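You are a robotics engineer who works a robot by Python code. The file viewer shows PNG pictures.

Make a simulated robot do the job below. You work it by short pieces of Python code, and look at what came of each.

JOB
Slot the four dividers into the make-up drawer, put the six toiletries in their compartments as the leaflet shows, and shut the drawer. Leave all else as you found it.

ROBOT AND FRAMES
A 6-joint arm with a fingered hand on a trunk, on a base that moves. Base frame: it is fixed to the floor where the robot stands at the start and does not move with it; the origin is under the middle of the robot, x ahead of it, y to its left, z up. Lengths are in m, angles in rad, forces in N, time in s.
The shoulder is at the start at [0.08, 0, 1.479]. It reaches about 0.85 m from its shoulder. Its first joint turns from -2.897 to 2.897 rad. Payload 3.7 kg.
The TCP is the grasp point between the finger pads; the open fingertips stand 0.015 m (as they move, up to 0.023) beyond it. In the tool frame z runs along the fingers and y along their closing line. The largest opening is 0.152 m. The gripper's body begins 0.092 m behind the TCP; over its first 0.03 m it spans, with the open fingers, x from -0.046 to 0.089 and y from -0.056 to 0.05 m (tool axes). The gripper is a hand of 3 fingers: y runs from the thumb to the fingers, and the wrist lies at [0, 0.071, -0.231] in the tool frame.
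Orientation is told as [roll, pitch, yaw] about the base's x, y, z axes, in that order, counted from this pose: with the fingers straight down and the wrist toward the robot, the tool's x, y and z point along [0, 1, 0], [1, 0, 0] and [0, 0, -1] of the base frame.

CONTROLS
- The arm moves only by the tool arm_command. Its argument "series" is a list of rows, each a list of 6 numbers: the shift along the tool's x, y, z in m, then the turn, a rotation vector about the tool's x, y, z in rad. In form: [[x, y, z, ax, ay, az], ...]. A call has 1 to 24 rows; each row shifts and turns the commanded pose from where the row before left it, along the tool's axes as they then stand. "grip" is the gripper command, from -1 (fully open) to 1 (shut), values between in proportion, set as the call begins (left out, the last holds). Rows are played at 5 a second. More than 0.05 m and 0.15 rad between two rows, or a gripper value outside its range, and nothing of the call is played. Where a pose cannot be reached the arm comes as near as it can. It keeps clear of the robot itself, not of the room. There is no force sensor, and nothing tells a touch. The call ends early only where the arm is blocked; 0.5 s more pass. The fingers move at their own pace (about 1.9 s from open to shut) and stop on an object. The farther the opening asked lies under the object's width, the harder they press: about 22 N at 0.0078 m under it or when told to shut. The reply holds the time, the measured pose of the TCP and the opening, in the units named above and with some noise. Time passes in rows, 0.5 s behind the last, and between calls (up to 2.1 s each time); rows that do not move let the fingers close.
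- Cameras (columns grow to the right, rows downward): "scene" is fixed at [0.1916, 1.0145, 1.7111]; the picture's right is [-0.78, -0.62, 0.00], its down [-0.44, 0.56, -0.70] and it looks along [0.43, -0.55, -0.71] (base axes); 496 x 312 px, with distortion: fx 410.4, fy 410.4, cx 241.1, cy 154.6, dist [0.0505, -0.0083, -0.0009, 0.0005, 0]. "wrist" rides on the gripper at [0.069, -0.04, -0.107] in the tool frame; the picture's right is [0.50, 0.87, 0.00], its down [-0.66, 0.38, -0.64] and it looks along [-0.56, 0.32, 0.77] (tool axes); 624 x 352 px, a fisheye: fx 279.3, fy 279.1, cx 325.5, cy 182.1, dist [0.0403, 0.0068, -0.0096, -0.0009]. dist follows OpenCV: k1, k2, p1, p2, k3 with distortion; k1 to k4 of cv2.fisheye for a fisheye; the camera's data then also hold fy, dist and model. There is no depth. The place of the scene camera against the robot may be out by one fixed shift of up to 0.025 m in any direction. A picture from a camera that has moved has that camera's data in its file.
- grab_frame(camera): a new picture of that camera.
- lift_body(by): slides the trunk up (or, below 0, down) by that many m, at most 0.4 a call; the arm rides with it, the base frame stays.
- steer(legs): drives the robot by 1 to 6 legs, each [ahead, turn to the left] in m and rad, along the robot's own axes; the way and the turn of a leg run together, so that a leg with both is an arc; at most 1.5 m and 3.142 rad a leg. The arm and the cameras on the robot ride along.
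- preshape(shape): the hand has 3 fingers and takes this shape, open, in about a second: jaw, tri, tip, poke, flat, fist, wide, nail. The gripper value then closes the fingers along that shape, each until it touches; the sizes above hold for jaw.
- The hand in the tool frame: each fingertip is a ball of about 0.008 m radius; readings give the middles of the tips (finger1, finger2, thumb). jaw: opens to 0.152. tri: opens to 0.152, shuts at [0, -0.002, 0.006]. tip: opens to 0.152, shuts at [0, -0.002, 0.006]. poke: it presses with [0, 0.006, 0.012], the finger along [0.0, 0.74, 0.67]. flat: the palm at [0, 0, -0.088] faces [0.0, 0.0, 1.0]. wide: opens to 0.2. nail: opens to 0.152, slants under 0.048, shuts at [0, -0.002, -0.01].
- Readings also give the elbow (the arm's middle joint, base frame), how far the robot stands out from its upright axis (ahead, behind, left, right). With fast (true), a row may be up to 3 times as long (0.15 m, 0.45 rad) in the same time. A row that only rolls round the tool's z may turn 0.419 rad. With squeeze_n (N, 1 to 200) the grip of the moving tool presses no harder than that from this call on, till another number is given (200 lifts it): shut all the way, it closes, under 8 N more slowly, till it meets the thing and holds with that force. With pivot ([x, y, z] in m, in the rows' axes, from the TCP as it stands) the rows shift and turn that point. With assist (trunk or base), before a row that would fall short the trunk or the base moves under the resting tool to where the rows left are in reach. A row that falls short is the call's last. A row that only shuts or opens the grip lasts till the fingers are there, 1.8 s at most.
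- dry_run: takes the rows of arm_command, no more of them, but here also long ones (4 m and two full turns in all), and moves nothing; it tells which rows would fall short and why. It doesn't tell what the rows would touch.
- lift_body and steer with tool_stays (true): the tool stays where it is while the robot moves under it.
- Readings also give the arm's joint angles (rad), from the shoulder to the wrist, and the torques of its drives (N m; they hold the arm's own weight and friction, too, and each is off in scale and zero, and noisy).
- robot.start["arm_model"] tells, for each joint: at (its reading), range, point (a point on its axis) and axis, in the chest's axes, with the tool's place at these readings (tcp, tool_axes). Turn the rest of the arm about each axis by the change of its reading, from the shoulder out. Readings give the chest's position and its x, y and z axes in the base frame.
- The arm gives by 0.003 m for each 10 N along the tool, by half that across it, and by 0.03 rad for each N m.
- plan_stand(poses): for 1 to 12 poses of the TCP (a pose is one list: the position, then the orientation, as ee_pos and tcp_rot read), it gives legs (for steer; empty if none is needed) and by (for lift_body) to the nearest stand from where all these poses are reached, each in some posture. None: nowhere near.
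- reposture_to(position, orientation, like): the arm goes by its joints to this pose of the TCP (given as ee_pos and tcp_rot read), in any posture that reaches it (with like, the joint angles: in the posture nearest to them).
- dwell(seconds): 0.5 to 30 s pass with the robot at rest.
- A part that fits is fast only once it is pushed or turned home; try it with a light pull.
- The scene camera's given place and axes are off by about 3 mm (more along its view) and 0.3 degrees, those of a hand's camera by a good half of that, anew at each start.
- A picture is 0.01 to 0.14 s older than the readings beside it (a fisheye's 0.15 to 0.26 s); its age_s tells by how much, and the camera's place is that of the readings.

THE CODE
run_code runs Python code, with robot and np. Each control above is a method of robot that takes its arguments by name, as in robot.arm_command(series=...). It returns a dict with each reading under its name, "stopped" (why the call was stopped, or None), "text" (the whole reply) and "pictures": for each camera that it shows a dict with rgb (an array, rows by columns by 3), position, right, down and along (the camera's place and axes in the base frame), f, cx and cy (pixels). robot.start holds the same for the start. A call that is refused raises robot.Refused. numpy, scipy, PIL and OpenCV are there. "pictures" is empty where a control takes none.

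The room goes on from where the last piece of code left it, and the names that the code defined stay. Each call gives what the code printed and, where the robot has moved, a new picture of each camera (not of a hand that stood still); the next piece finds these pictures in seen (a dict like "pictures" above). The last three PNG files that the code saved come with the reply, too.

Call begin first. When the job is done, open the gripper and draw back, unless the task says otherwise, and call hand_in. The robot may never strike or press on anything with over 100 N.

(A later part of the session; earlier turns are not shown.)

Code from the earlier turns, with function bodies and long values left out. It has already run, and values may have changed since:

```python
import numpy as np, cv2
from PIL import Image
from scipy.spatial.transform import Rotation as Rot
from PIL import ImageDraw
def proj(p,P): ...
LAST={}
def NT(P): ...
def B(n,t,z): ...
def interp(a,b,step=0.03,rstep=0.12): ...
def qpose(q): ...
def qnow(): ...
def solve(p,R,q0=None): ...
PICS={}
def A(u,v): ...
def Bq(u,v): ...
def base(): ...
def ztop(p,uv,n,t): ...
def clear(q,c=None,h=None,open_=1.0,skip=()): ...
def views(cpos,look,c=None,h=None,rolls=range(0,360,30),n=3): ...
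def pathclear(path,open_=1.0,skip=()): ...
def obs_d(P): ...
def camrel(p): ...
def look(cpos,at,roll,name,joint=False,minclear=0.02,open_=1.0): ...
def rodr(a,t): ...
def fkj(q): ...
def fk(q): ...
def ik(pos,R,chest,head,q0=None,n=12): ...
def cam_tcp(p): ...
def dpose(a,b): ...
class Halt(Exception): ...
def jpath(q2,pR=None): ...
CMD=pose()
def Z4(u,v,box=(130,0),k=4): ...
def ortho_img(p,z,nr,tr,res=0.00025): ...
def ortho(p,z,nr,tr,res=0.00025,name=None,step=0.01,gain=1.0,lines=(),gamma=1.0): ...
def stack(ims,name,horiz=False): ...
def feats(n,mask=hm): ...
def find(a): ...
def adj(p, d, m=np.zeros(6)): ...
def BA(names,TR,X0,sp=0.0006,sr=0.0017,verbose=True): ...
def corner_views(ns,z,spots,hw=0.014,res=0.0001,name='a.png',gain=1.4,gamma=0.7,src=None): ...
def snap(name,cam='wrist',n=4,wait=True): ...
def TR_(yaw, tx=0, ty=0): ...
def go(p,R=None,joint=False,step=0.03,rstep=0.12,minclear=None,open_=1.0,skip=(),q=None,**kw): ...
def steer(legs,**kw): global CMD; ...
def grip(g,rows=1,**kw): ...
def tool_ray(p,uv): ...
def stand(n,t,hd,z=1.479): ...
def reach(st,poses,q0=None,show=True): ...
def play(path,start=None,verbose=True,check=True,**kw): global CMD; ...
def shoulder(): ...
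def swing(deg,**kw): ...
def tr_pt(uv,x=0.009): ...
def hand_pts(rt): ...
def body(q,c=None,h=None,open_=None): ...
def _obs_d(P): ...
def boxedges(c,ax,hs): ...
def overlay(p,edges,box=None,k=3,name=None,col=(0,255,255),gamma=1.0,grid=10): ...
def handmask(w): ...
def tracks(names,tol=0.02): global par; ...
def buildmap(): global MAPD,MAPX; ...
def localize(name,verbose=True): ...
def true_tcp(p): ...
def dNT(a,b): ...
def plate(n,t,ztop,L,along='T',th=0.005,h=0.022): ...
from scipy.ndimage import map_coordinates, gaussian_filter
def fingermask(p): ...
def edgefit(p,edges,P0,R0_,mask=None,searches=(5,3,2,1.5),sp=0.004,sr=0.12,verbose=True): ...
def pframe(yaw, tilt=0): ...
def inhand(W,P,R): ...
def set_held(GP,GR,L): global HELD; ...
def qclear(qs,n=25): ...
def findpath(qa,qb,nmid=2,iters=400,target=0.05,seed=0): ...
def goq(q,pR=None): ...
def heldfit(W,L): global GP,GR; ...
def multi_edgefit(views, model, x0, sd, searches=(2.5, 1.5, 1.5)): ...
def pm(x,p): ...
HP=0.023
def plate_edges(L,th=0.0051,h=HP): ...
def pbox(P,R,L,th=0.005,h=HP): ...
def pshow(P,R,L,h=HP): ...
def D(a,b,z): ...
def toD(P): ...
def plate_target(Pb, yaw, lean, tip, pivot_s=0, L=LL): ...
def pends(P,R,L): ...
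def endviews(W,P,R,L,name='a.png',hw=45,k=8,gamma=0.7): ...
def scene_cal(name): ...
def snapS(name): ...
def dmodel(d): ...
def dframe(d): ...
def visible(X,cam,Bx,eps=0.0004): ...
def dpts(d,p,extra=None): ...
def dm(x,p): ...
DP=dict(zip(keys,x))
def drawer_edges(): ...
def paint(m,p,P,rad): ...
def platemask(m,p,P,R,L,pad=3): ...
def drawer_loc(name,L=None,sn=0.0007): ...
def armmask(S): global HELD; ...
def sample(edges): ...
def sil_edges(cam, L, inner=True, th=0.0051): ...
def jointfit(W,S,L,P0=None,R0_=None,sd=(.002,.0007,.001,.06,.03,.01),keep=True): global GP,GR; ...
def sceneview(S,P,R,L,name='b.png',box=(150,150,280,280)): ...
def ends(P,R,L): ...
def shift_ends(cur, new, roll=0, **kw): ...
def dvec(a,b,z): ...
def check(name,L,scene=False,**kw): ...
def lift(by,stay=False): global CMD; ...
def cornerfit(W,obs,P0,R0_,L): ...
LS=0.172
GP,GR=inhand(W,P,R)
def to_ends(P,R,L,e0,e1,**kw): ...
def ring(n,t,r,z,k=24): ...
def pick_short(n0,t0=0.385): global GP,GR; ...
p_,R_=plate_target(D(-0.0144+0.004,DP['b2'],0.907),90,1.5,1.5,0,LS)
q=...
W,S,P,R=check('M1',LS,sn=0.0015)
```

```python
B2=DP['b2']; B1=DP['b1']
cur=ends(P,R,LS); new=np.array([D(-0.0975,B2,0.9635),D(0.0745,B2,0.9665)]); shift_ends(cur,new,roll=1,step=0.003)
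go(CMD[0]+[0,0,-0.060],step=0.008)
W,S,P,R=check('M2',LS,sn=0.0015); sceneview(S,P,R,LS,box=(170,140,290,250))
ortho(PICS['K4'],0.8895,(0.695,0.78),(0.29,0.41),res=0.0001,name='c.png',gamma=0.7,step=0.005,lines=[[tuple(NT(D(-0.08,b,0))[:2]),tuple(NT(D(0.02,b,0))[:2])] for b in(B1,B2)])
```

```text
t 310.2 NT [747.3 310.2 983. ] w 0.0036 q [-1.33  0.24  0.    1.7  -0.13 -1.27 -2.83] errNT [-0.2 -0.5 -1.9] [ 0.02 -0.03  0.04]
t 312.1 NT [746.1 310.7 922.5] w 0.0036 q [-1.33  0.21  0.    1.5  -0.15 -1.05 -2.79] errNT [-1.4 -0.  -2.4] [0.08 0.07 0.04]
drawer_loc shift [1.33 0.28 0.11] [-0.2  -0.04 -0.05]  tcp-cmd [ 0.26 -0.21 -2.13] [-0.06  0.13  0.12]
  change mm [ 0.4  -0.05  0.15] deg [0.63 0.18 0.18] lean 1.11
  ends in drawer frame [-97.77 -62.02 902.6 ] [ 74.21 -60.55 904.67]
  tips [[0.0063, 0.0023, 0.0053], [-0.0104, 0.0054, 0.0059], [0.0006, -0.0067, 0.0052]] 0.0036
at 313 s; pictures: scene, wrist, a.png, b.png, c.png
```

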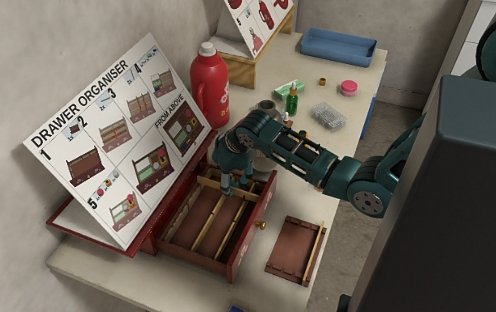

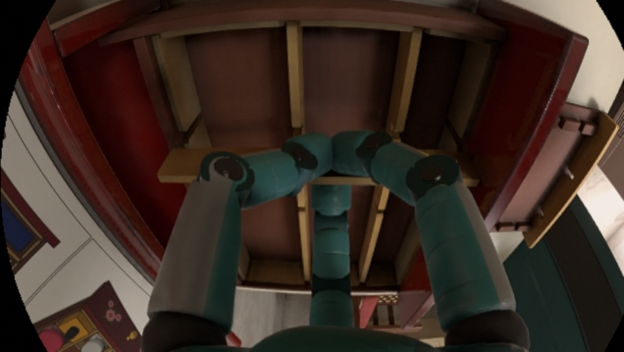

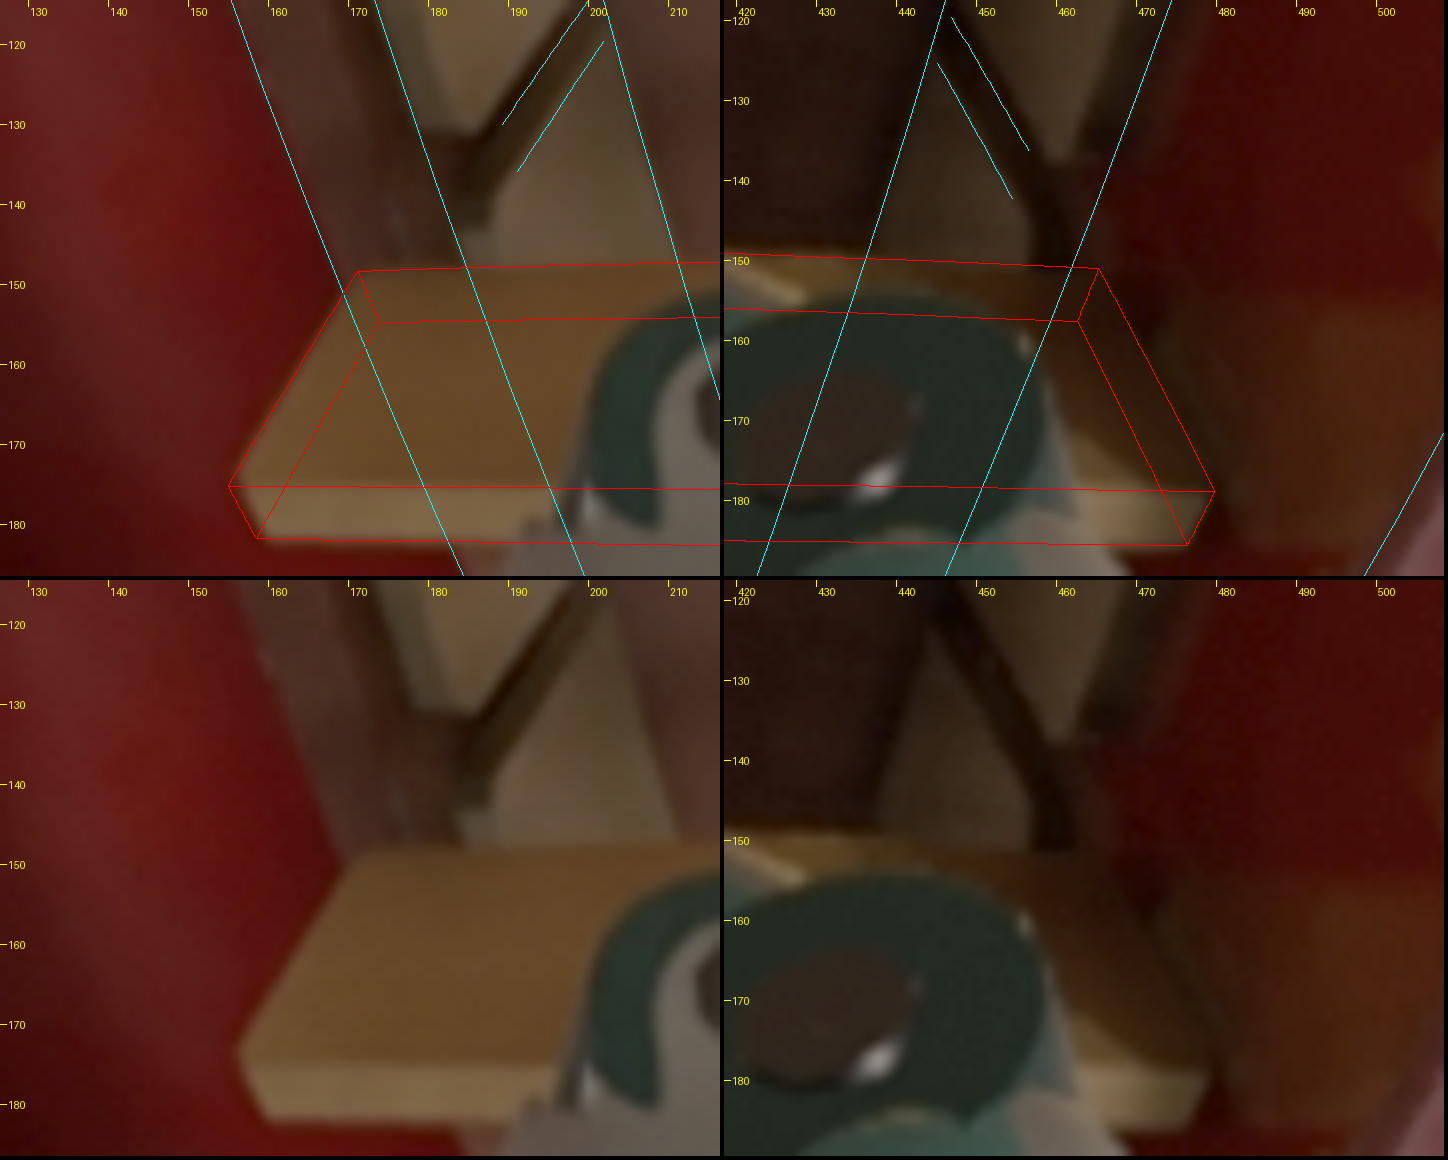

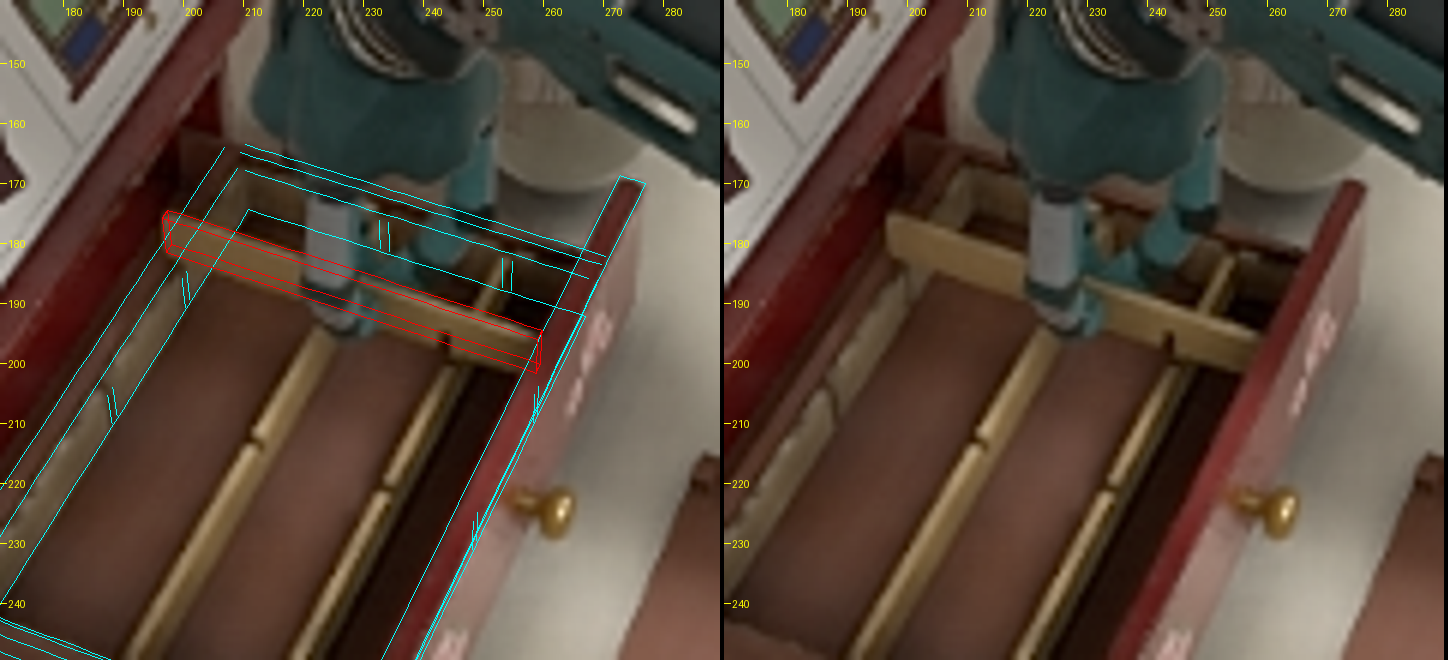

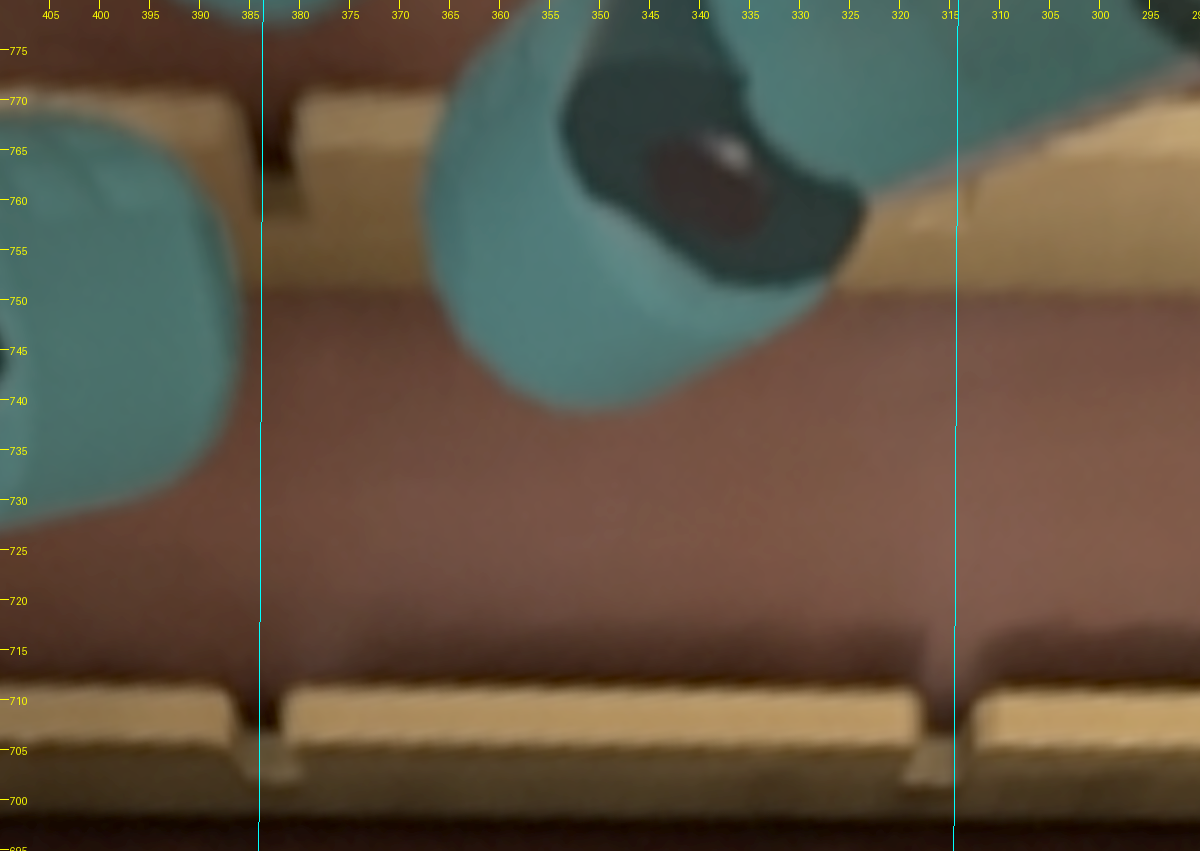

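```python
def face_ortho(W,P,R,L,y=-0.0025,res=0.00012,name=None):
    xs=np.arange(-L/2-0.005,L/2+0.005,res); zs=np.arange(0.004,-HP-0.004,-res); Xg,Zg=np.meshgrid(xs,zs)
    uv=proj(W,np.stack([Xg,Xg*0+y,Zg],-1).reshape(-1,3)@R.T+P).reshape(*Xg.shape,2).astype(np.float32)
    im=Image.fromarray(cv2.remap(W['rgb'],uv[...,0],uv[...,1],cv2.INTER_CUBIC)); d=ImageDraw.Draw(im)
    for x in np.arange(-90,91,5):
        u=(x/1000-xs[0])/res; d.line([u,im.height-10,u,im.height],fill=(255,255,0)); d.text((u-8,im.height-22),str(x),fill=(255,255,0))
    return im
ims=[]
for k in ('H4','Gs','G11'):
    Wk=PICS[k]; P1,R1=edgefit(Wk,plate_edges(LS),B(0.5084,0.3776,0.878),pframe(0),fingermask(Wk),sp=0.002,sr=0.01); ims.append(face_ortho(Wk,P1,R1,LS))
stack(ims,'a.png')
```

```text
edgefit n 140 medres 0.14 inl 127
edgefit n 128 medres 0.12 inl 112
edgefit n 139 medres 0.12 inl 115
at 313 s; pictures: a.png
```

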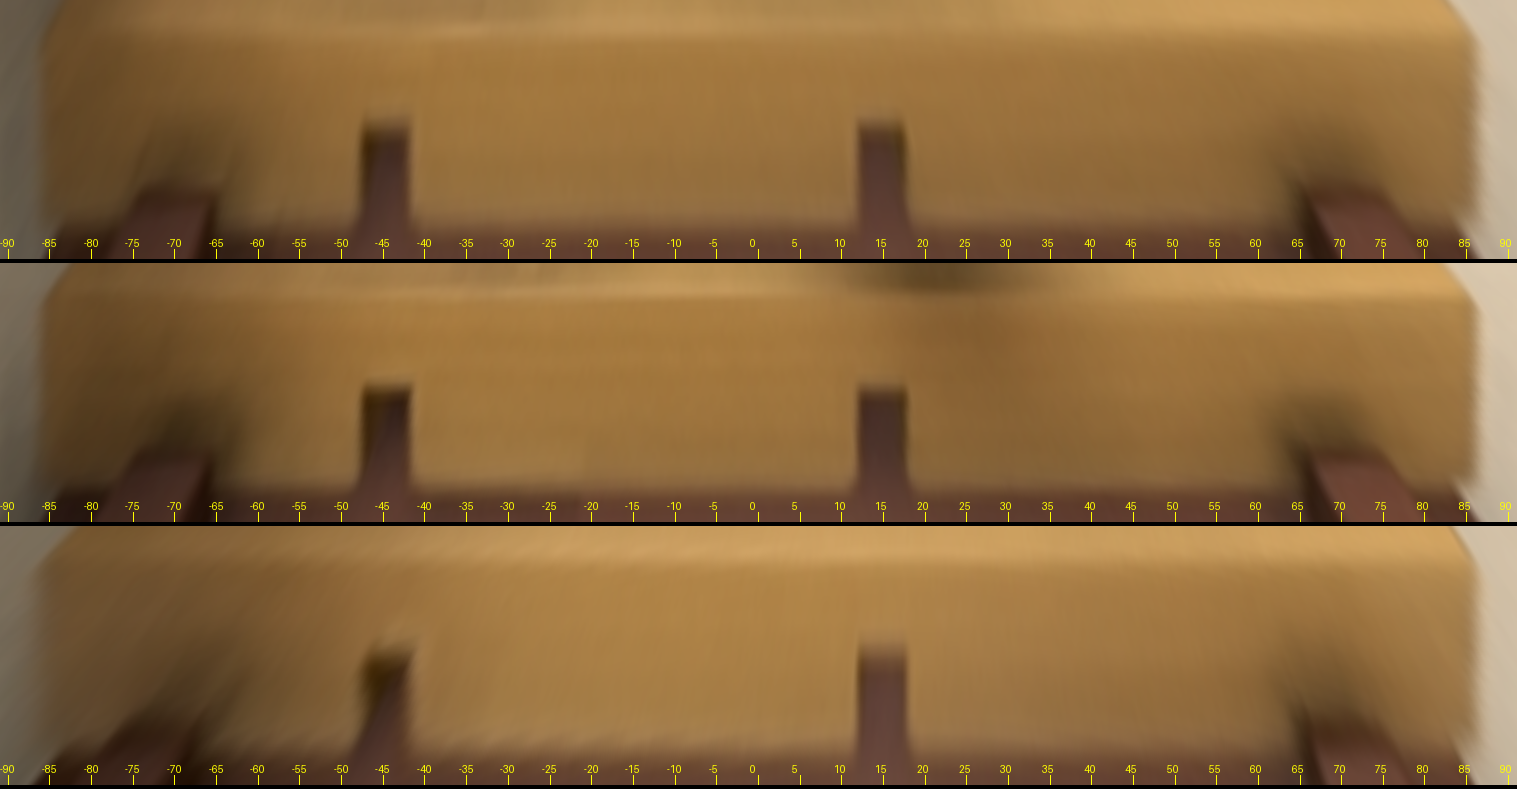

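```python
AS=-0.0149
cur=ends(P,R,LS); new=np.array([D(AS-LS/2,B2+0.0002,0.902),D(AS+LS/2,B2-0.0001,0.903)]); shift_ends(cur,new,step=0.0015)
go(CMD[0]+[0,0,-0.006],step=0.002)
W,S,P,R=check('M3',LS,sn=0.0015); print(LAST['joint torques'])
```

```text
t 313.4 NT [744.1 310.4 923.5] w 0.0036 q [-1.33  0.21  0.    1.51 -0.16 -1.06 -2.78] errNT [-0.3  0.3 -0.3] [-0.13  0.04  0.24]
t 314.4 NT [745.6 309.7 917.4] w 0.0035 q [-1.33  0.21  0.    1.49 -0.16 -1.03 -2.78] errNT [ 1.2 -0.5 -0.4] [-0.13  0.04  0.24]
drawer_loc shift [ 0.18 -0.85 -0.17] [-0.07  0.03  0.05]  tcp-cmd [ 1.52 -0.63 -1.78] [-0.09  0.23  0.14]
  change mm [ 0.67  0.98 -0.36] deg [-9.97  1.   -0.41] lean 11.11
  ends in drawer frame [-99.27 -63.35 897.71] [ 72.7  -65.1  895.55]
  tips [[0.0063, 0.0023, 0.0053], [-0.0104, 0.0054, 0.0059], [0.0006, -0.0067, 0.0052]] 0.0035
[0.84, 7.24, 0.48, 4.69, -0.32, 0.01, -0.04]
at 315 s; pictures: scene, wrist, a.png
```

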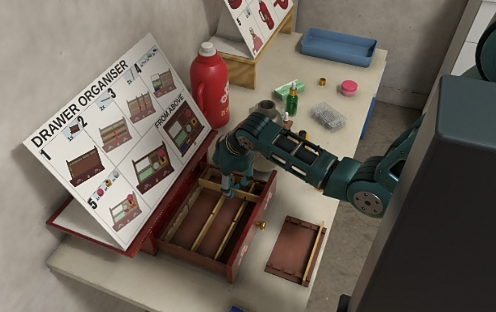

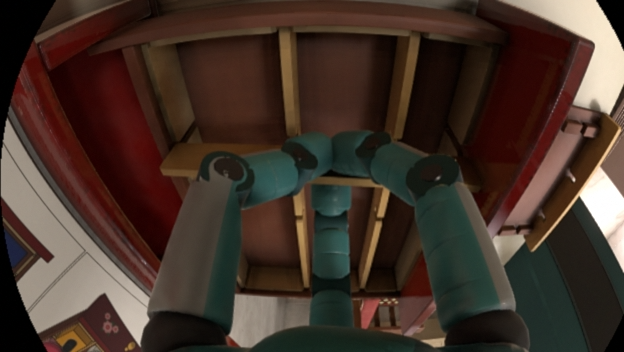

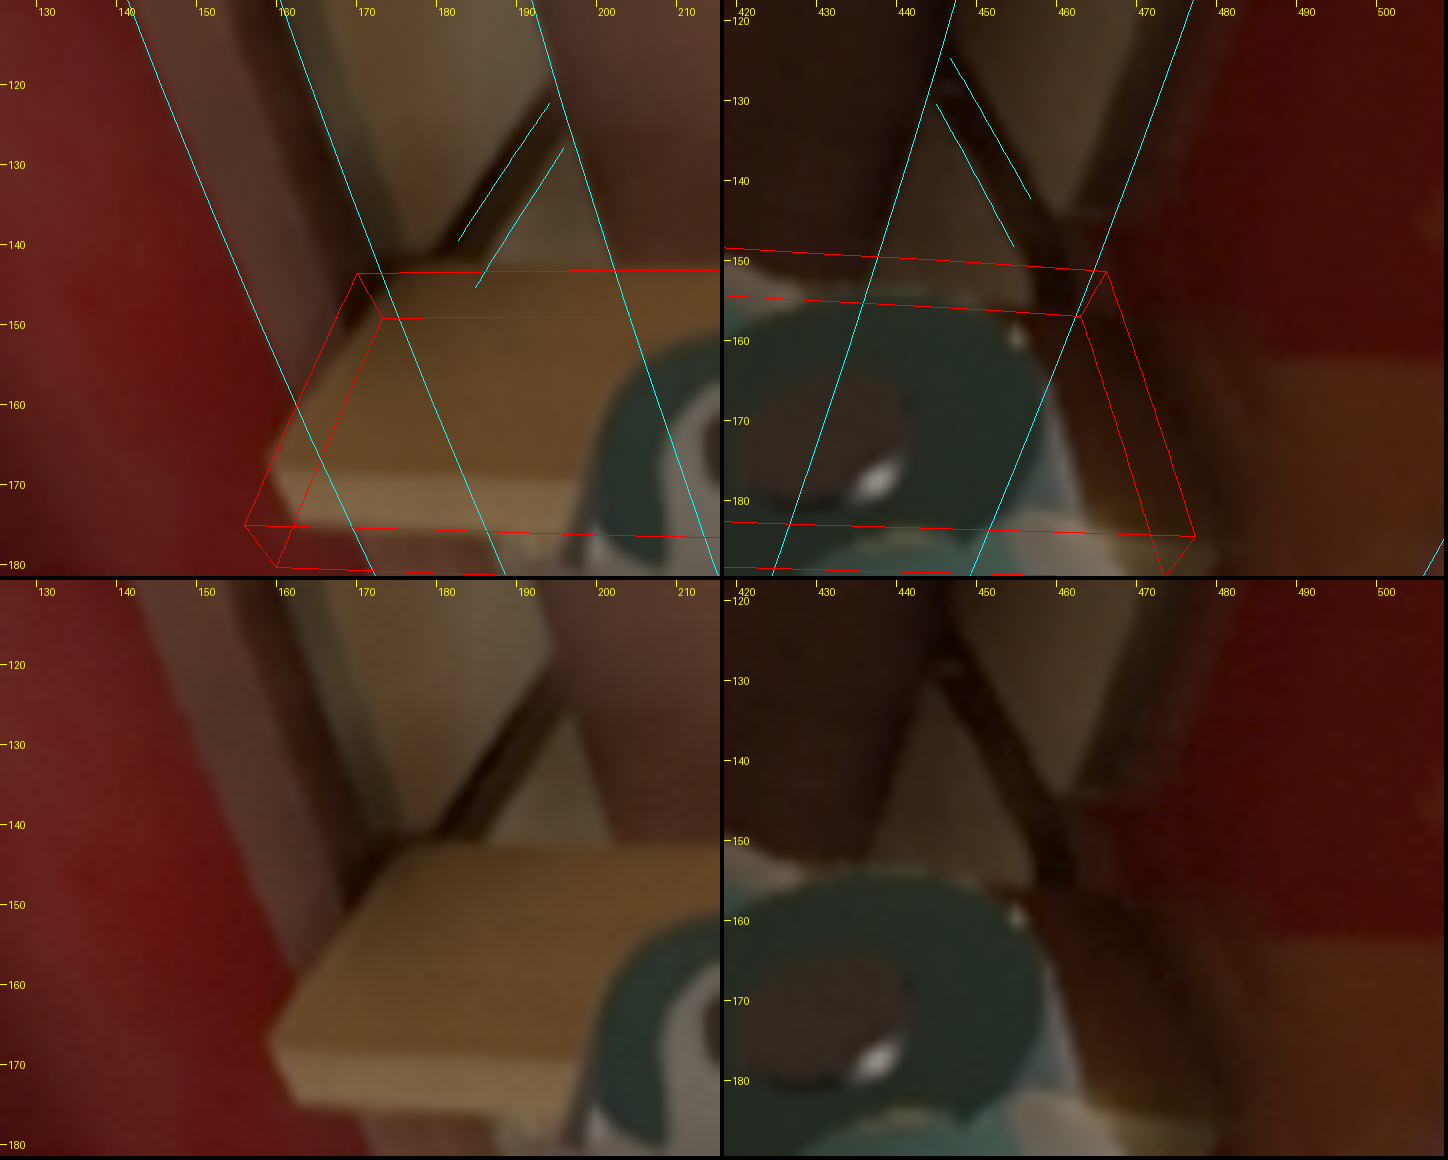

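```python
W2_=PICS['M2']; GPold=None
P,R=cornerfit(W,[((1,-1,0),(158.7,167.5)),((1,-1,-1),(174.5,142)),((1,1,0),(162.3,174.3)),((-1,-1,0),(479.8,184.5)),((-1,1,0),(476,191))],D(AS,B2,0.919),pframe(90),LS)
P,R=jointfit(W,None,LS,P,R,sd=(.001,.001,.001,.02,.02,.01)); endviews(W,P,R,LS,gamma=0.5)
S=PICS['M3s']; sceneview(S,P,R,LS,box=(170,140,290,250))
```

```text
[ 0.   0.1  0.7 -0.4 -0.7  0.3 -0.1  0.   0.  -0.1]
  change mm [ 0.21  0.17 -0.28] deg [-0.01  0.11  0.41] lean 0.05
  ends in drawer frame [-102.58  -56.28  894.39] [ 69.17 -65.44 895.31]
at 315 s; pictures: a.png, b.png
```

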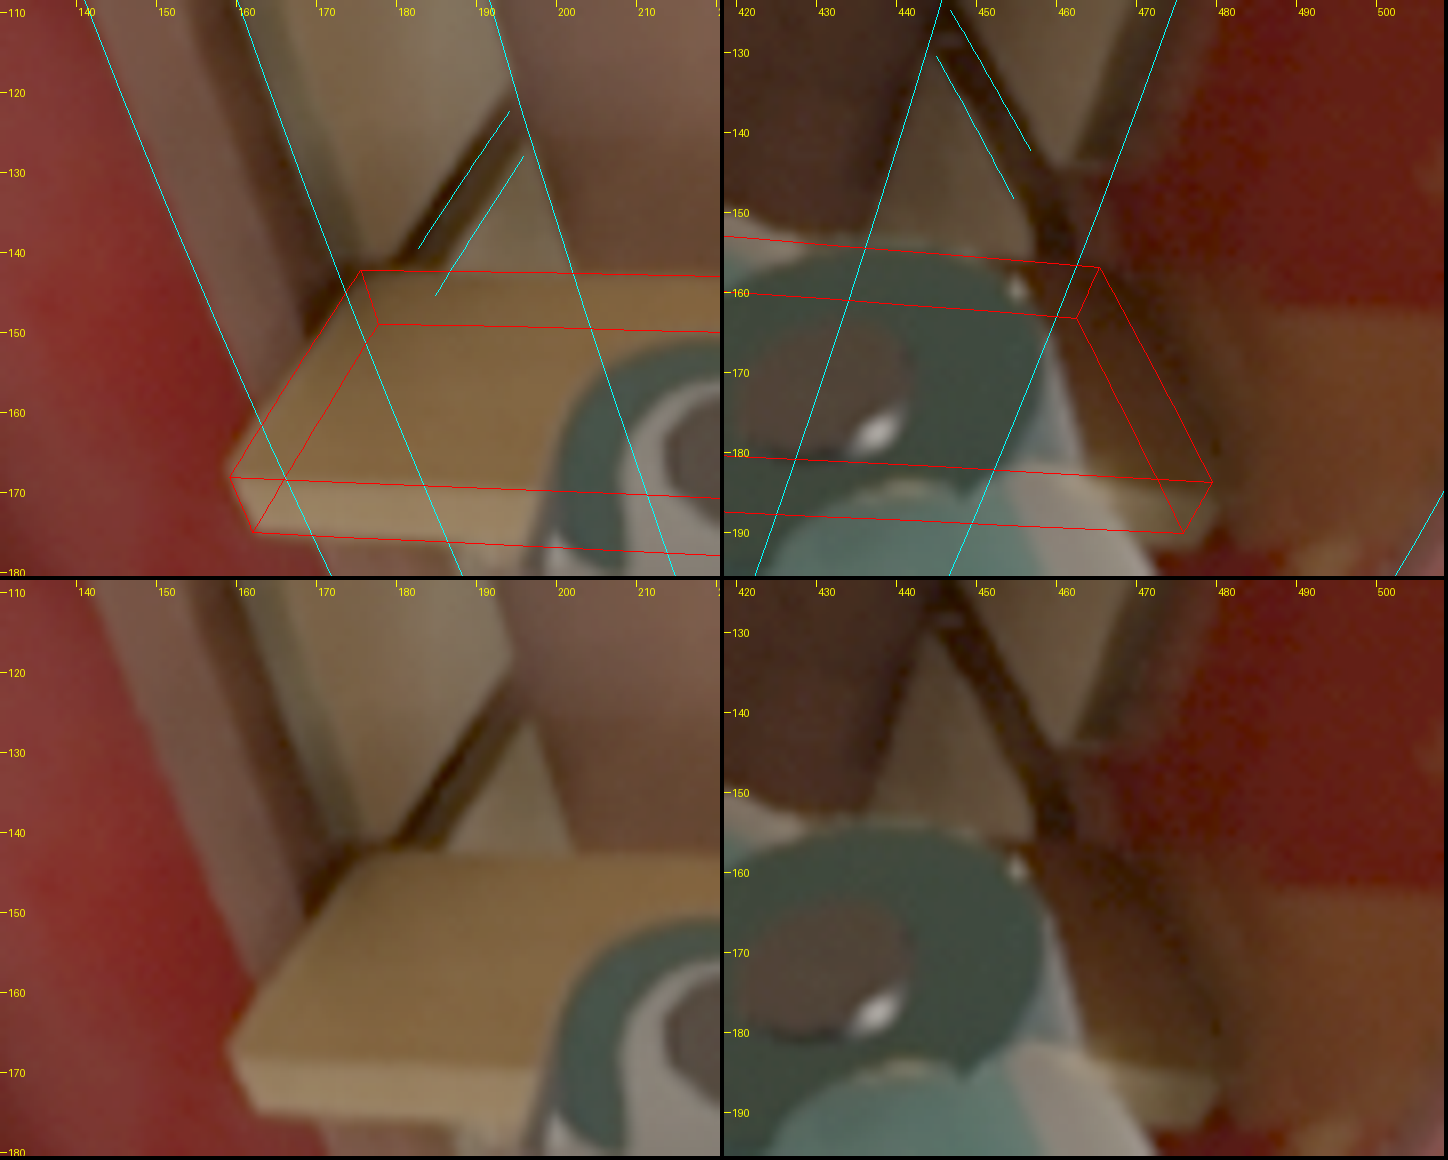

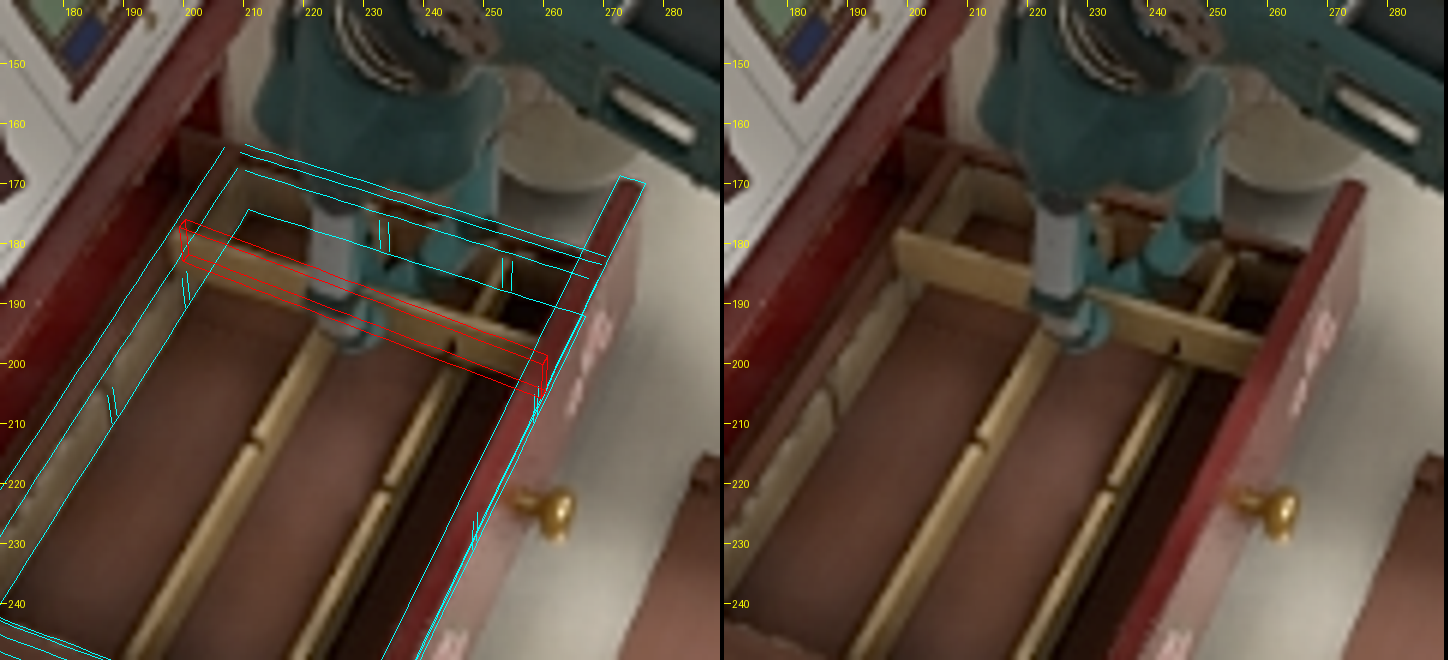

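```python
R0_=pframe(90)@Rot.from_euler('y',3,degrees=True).as_matrix(); P0=D(-0.0135,B2,0.8955)-R0_@[0,0,-HP]
P,R=jointfit(W,S,LS,P0,R0_,sd=(.001,.0007,.001,.02,.02,.004)); endviews(W,P,R,LS,gamma=0.5); sceneview(S,P,R,LS,box=(170,140,290,250))
```

```text
change mm [-0.59  0.75 -0.02] deg [-1.13 -0.11 -0.49] lean 1.15
  ends in drawer frame [-99.95 -60.91 899.86] [ 71.82 -62.39 891.21]
at 315 s; pictures: a.png, b.png
```

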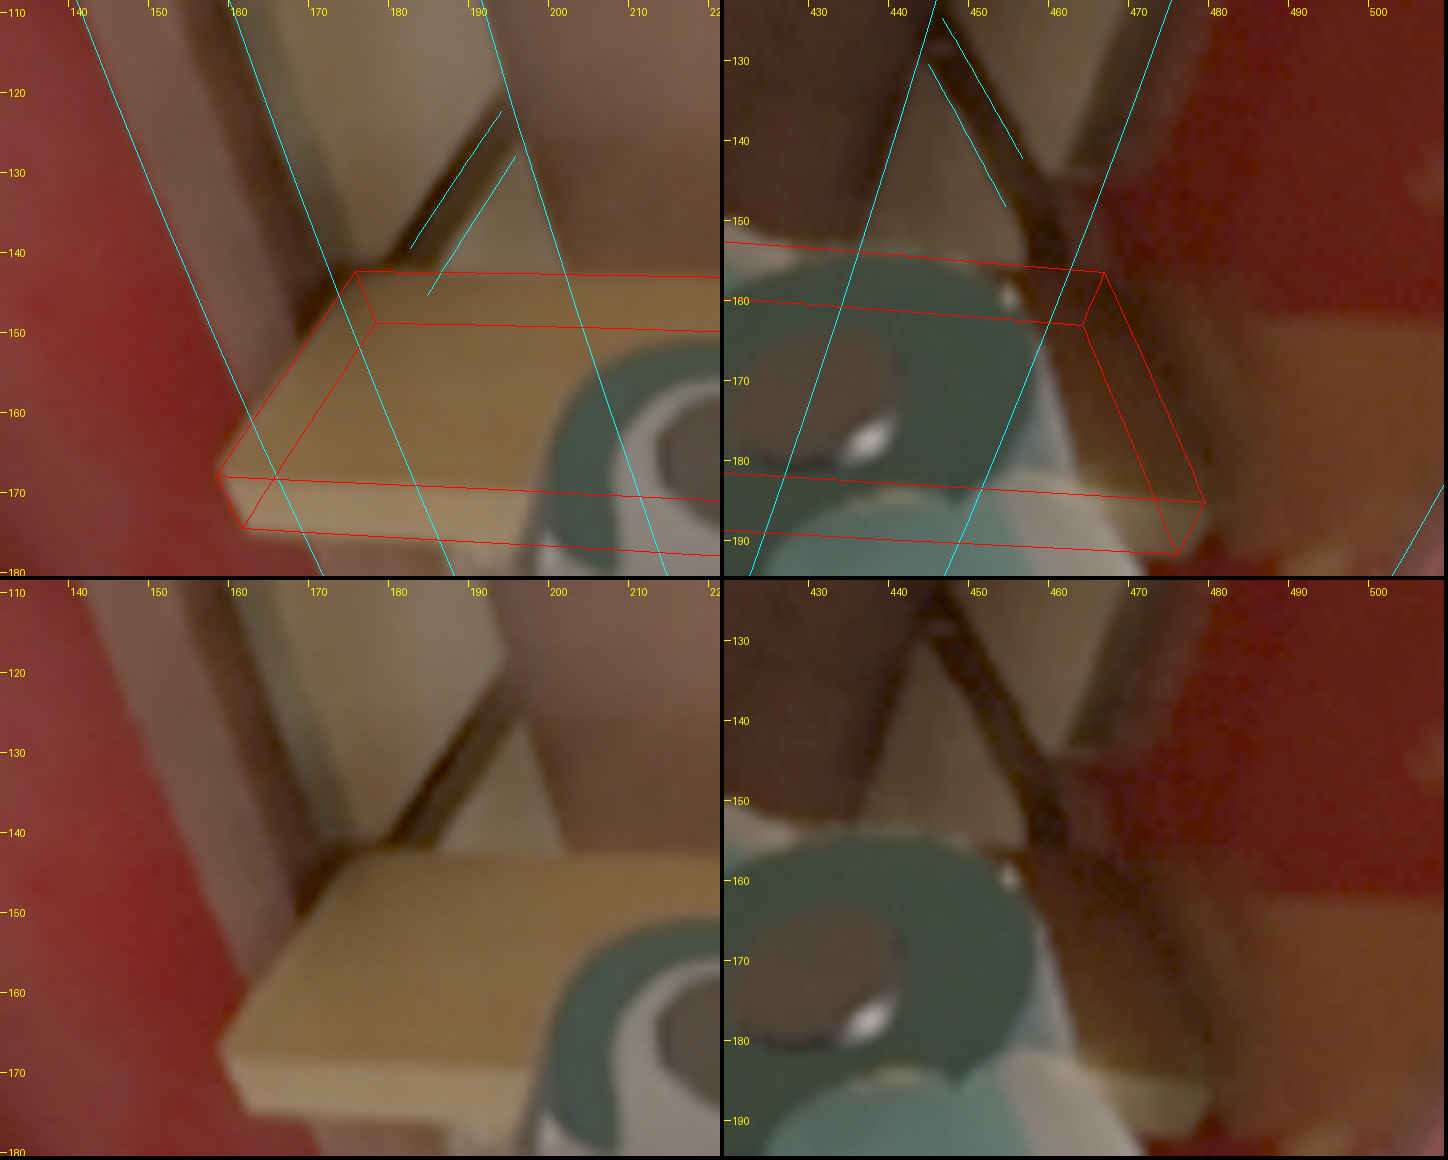

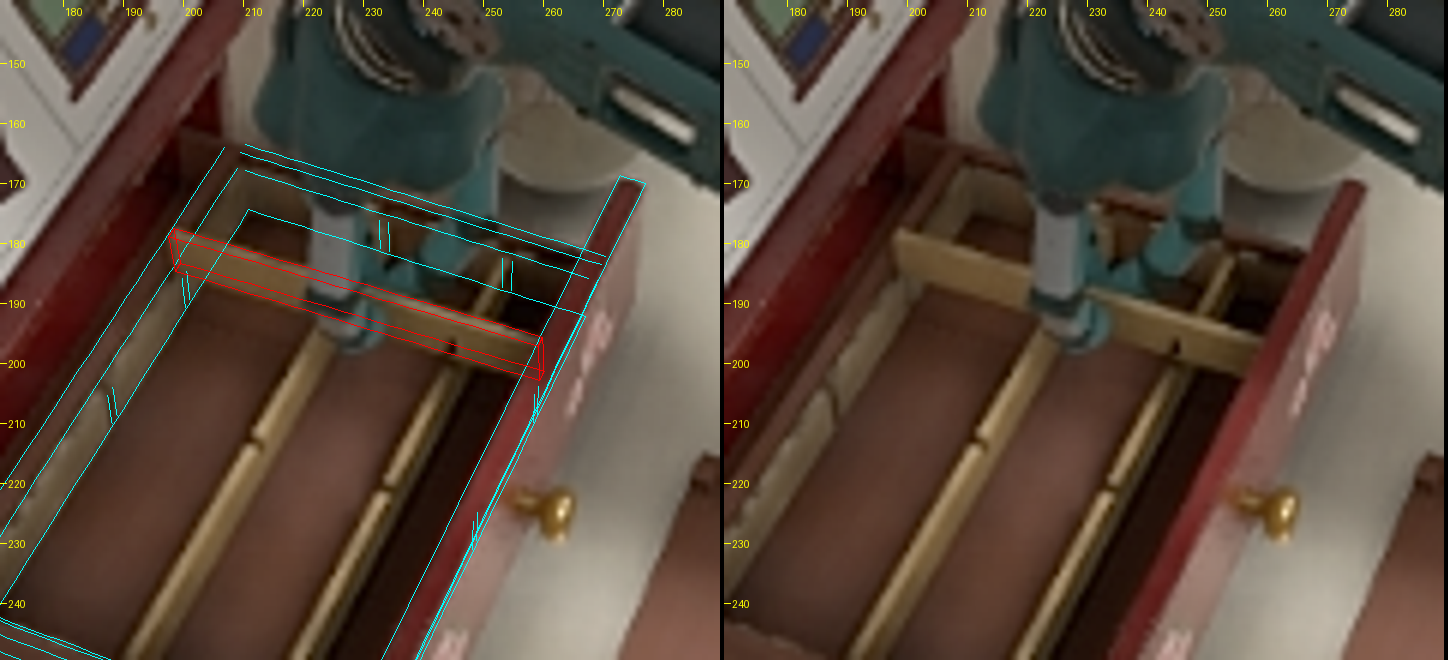

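```python
go(CMD[0]+dvec(1.6,-0.2,0),step=0.0008)
def check2(name,L,tips=(0,-1.5,-3,1.5),sn=0.0015):
    global GP,GR
    snap(name); W=drawer_loc(name,L,sn=sn); S=snapS(name+'s')
    tp,tR=true_tcp(W); P0,R0_=tp+tR@GP,tR@GR; g=np.array([(R0_.T@(tp-P0))[0],0,-0.007]); best=None
    X,Dv=sample(plate_edges(L)); m=fingermask(W); img=np.stack([gaussian_filter(np.sqrt(W['rgb'][...,c].astype(float)),0.7) for c in range(3)],-1)
    gy,gx=np.gradient(img,axis=(0,1))
    for tip in np.arange(-5,5.01,0.25):
      for dz in (-0.001,0,0.001,0.002):
        R1=R0_@Rot.from_euler('y',tip,degrees=True).as_matrix(); P1=P0+R0_@g-R1@g+[0,0,dz]
        uv=proj(W,X@R1.T+P1); tv=proj(W,(X+Dv*1e-4)@R1.T+P1)-uv; tv/=np.linalg.norm(tv,axis=1)[:,None]
        u=np.clip(uv.round().astype(int),0,[623,351]); ok=m[u[:,1],u[:,0]]>0
        s=np.linalg.norm(gx[u[:,1],u[:,0]]*tv[:,1:]-gy[u[:,1],u[:,0]]*tv[:,:1],axis=1); s=np.minimum(s,0.8)[ok].sum()
        if best is None or s>best[0]: best=(s,tip,dz,P1,R1)
    print('  pivot in grip',best[1],'dz',best[2])
    P,R=jointfit(W,S,L,best[3],best[4],sd=(.001,.0007,.001,.02,.01,.004)); endviews(W,P,R,L,gamma=0.5); sceneview(S,P,R,L,box=(170,150,280,250))
    print('  ',LAST['gripper_width'],LAST['joint torques']); return W,S,P,R
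W,S,P,R=check2('M4',LS)
```

```text
t 315.6 NT [744.8 309.1 917.7] w 0.0035 q [-1.33  0.21  0.    1.48 -0.16 -1.03 -2.78] errNT [-1.2 -0.9 -0.1] [-0.05  0.18  0.07]
drawer_loc shift [ 0.17 -0.83 -0.27] [-0.09  0.02  0.06]  tcp-cmd [-0.14 -0.44 -1.41] [-0.11  0.24  0.17]
  pivot in grip -1.75 dz 0.001
  change mm [-0.3   0.05 -1.02] deg [-0.14 -0.46 -0.05] lean 1.31
  ends in drawer frame [-99.81 -60.98 897.2 ] [ 72.17 -62.38 895.19]
   0.0035 [0.43, 9.11, 0.71, 5.39, -0.25, 0.6, 0.05]
at 316 s; pictures: scene, wrist, a.png, b.png
```

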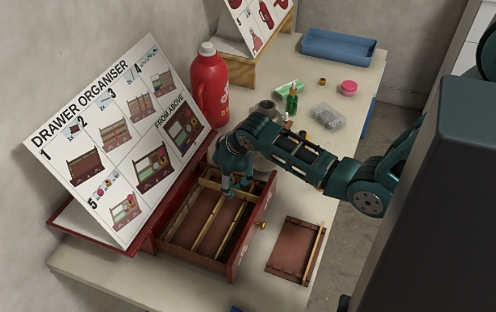

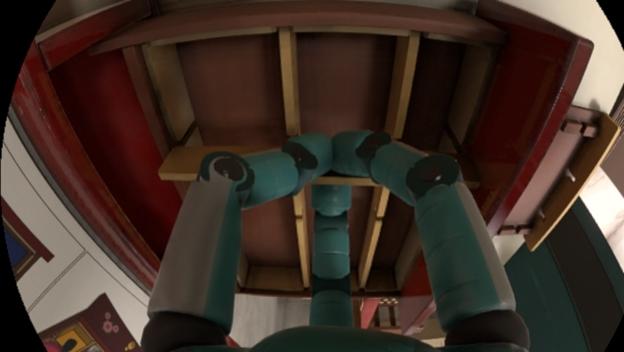

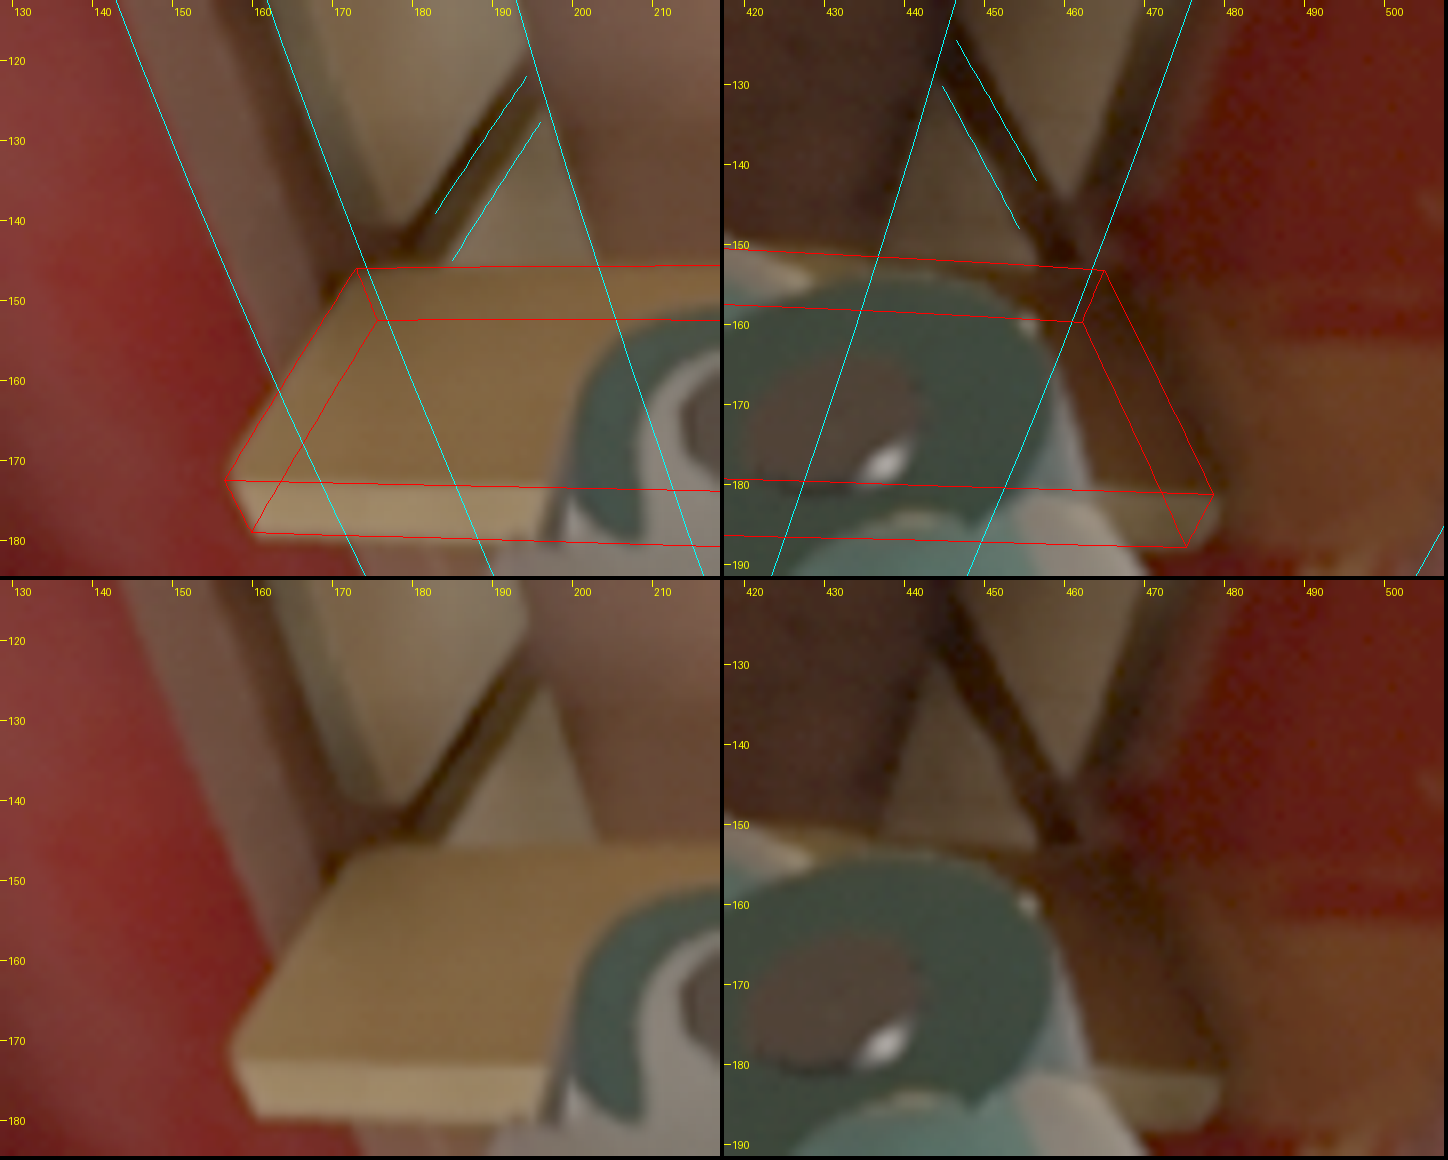

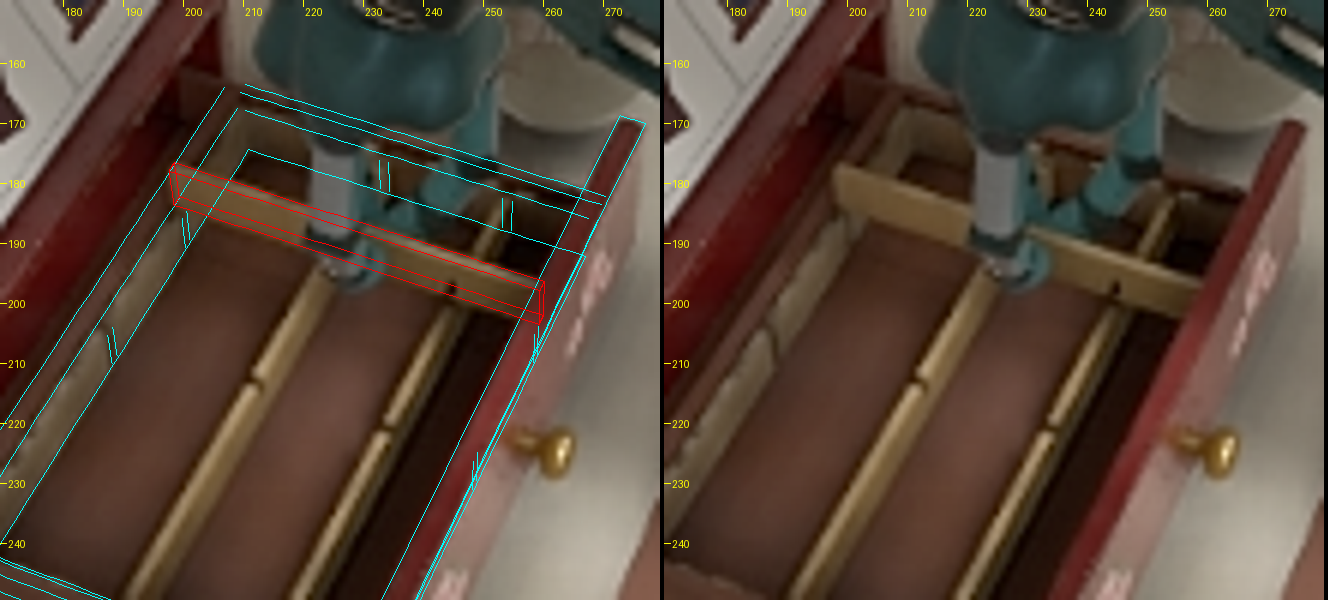

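```python
cur=ends(P,R,LS); new=cur+np.array([dvec(0.1,-0.7,-1),dvec(0.1,0.2,0)]); shift_ends(cur,new,step=0.001)
go(CMD[0]+dvec(0,0,-9),step=0.0015)
W,S,P,R=check2('M5',LS)
```

```text
t 316.8 NT [745.1 309.1 917.6] w 0.0035 q [-1.33  0.21  0.    1.49 -0.16 -1.03 -2.78] errNT [-1.  -0.5  0.3] [-0.03 -0.02 -0.07]
t 318.3 NT [744.6 309.2 908.8] w 0.0036 q [-1.33  0.21  0.    1.44 -0.16 -0.99 -2.78] errNT [-1.5 -0.4  0.5] [ 0.03  0.07 -0.07]
drawer_loc shift [ 0.27 -0.04 -1.12] [0.03 0.03 0.07]  tcp-cmd [ 0.61 -0.81 -0.87] [ 0.18  0.12 -0.06]
  pivot in grip 2.0 dz -0.001
  change mm [-0.4  -0.25 -0.04] deg [1.12 0.58 0.43] lean -0.12
  ends in drawer frame [-99.94 -62.11 890.14] [ 71.85 -62.09 881.7 ]
   0.0036 [-0.43, 8.37, 0.75, 4.76, 0.05, 0.64, 0.12]
at 319 s; pictures: scene, wrist, a.png, b.png
```

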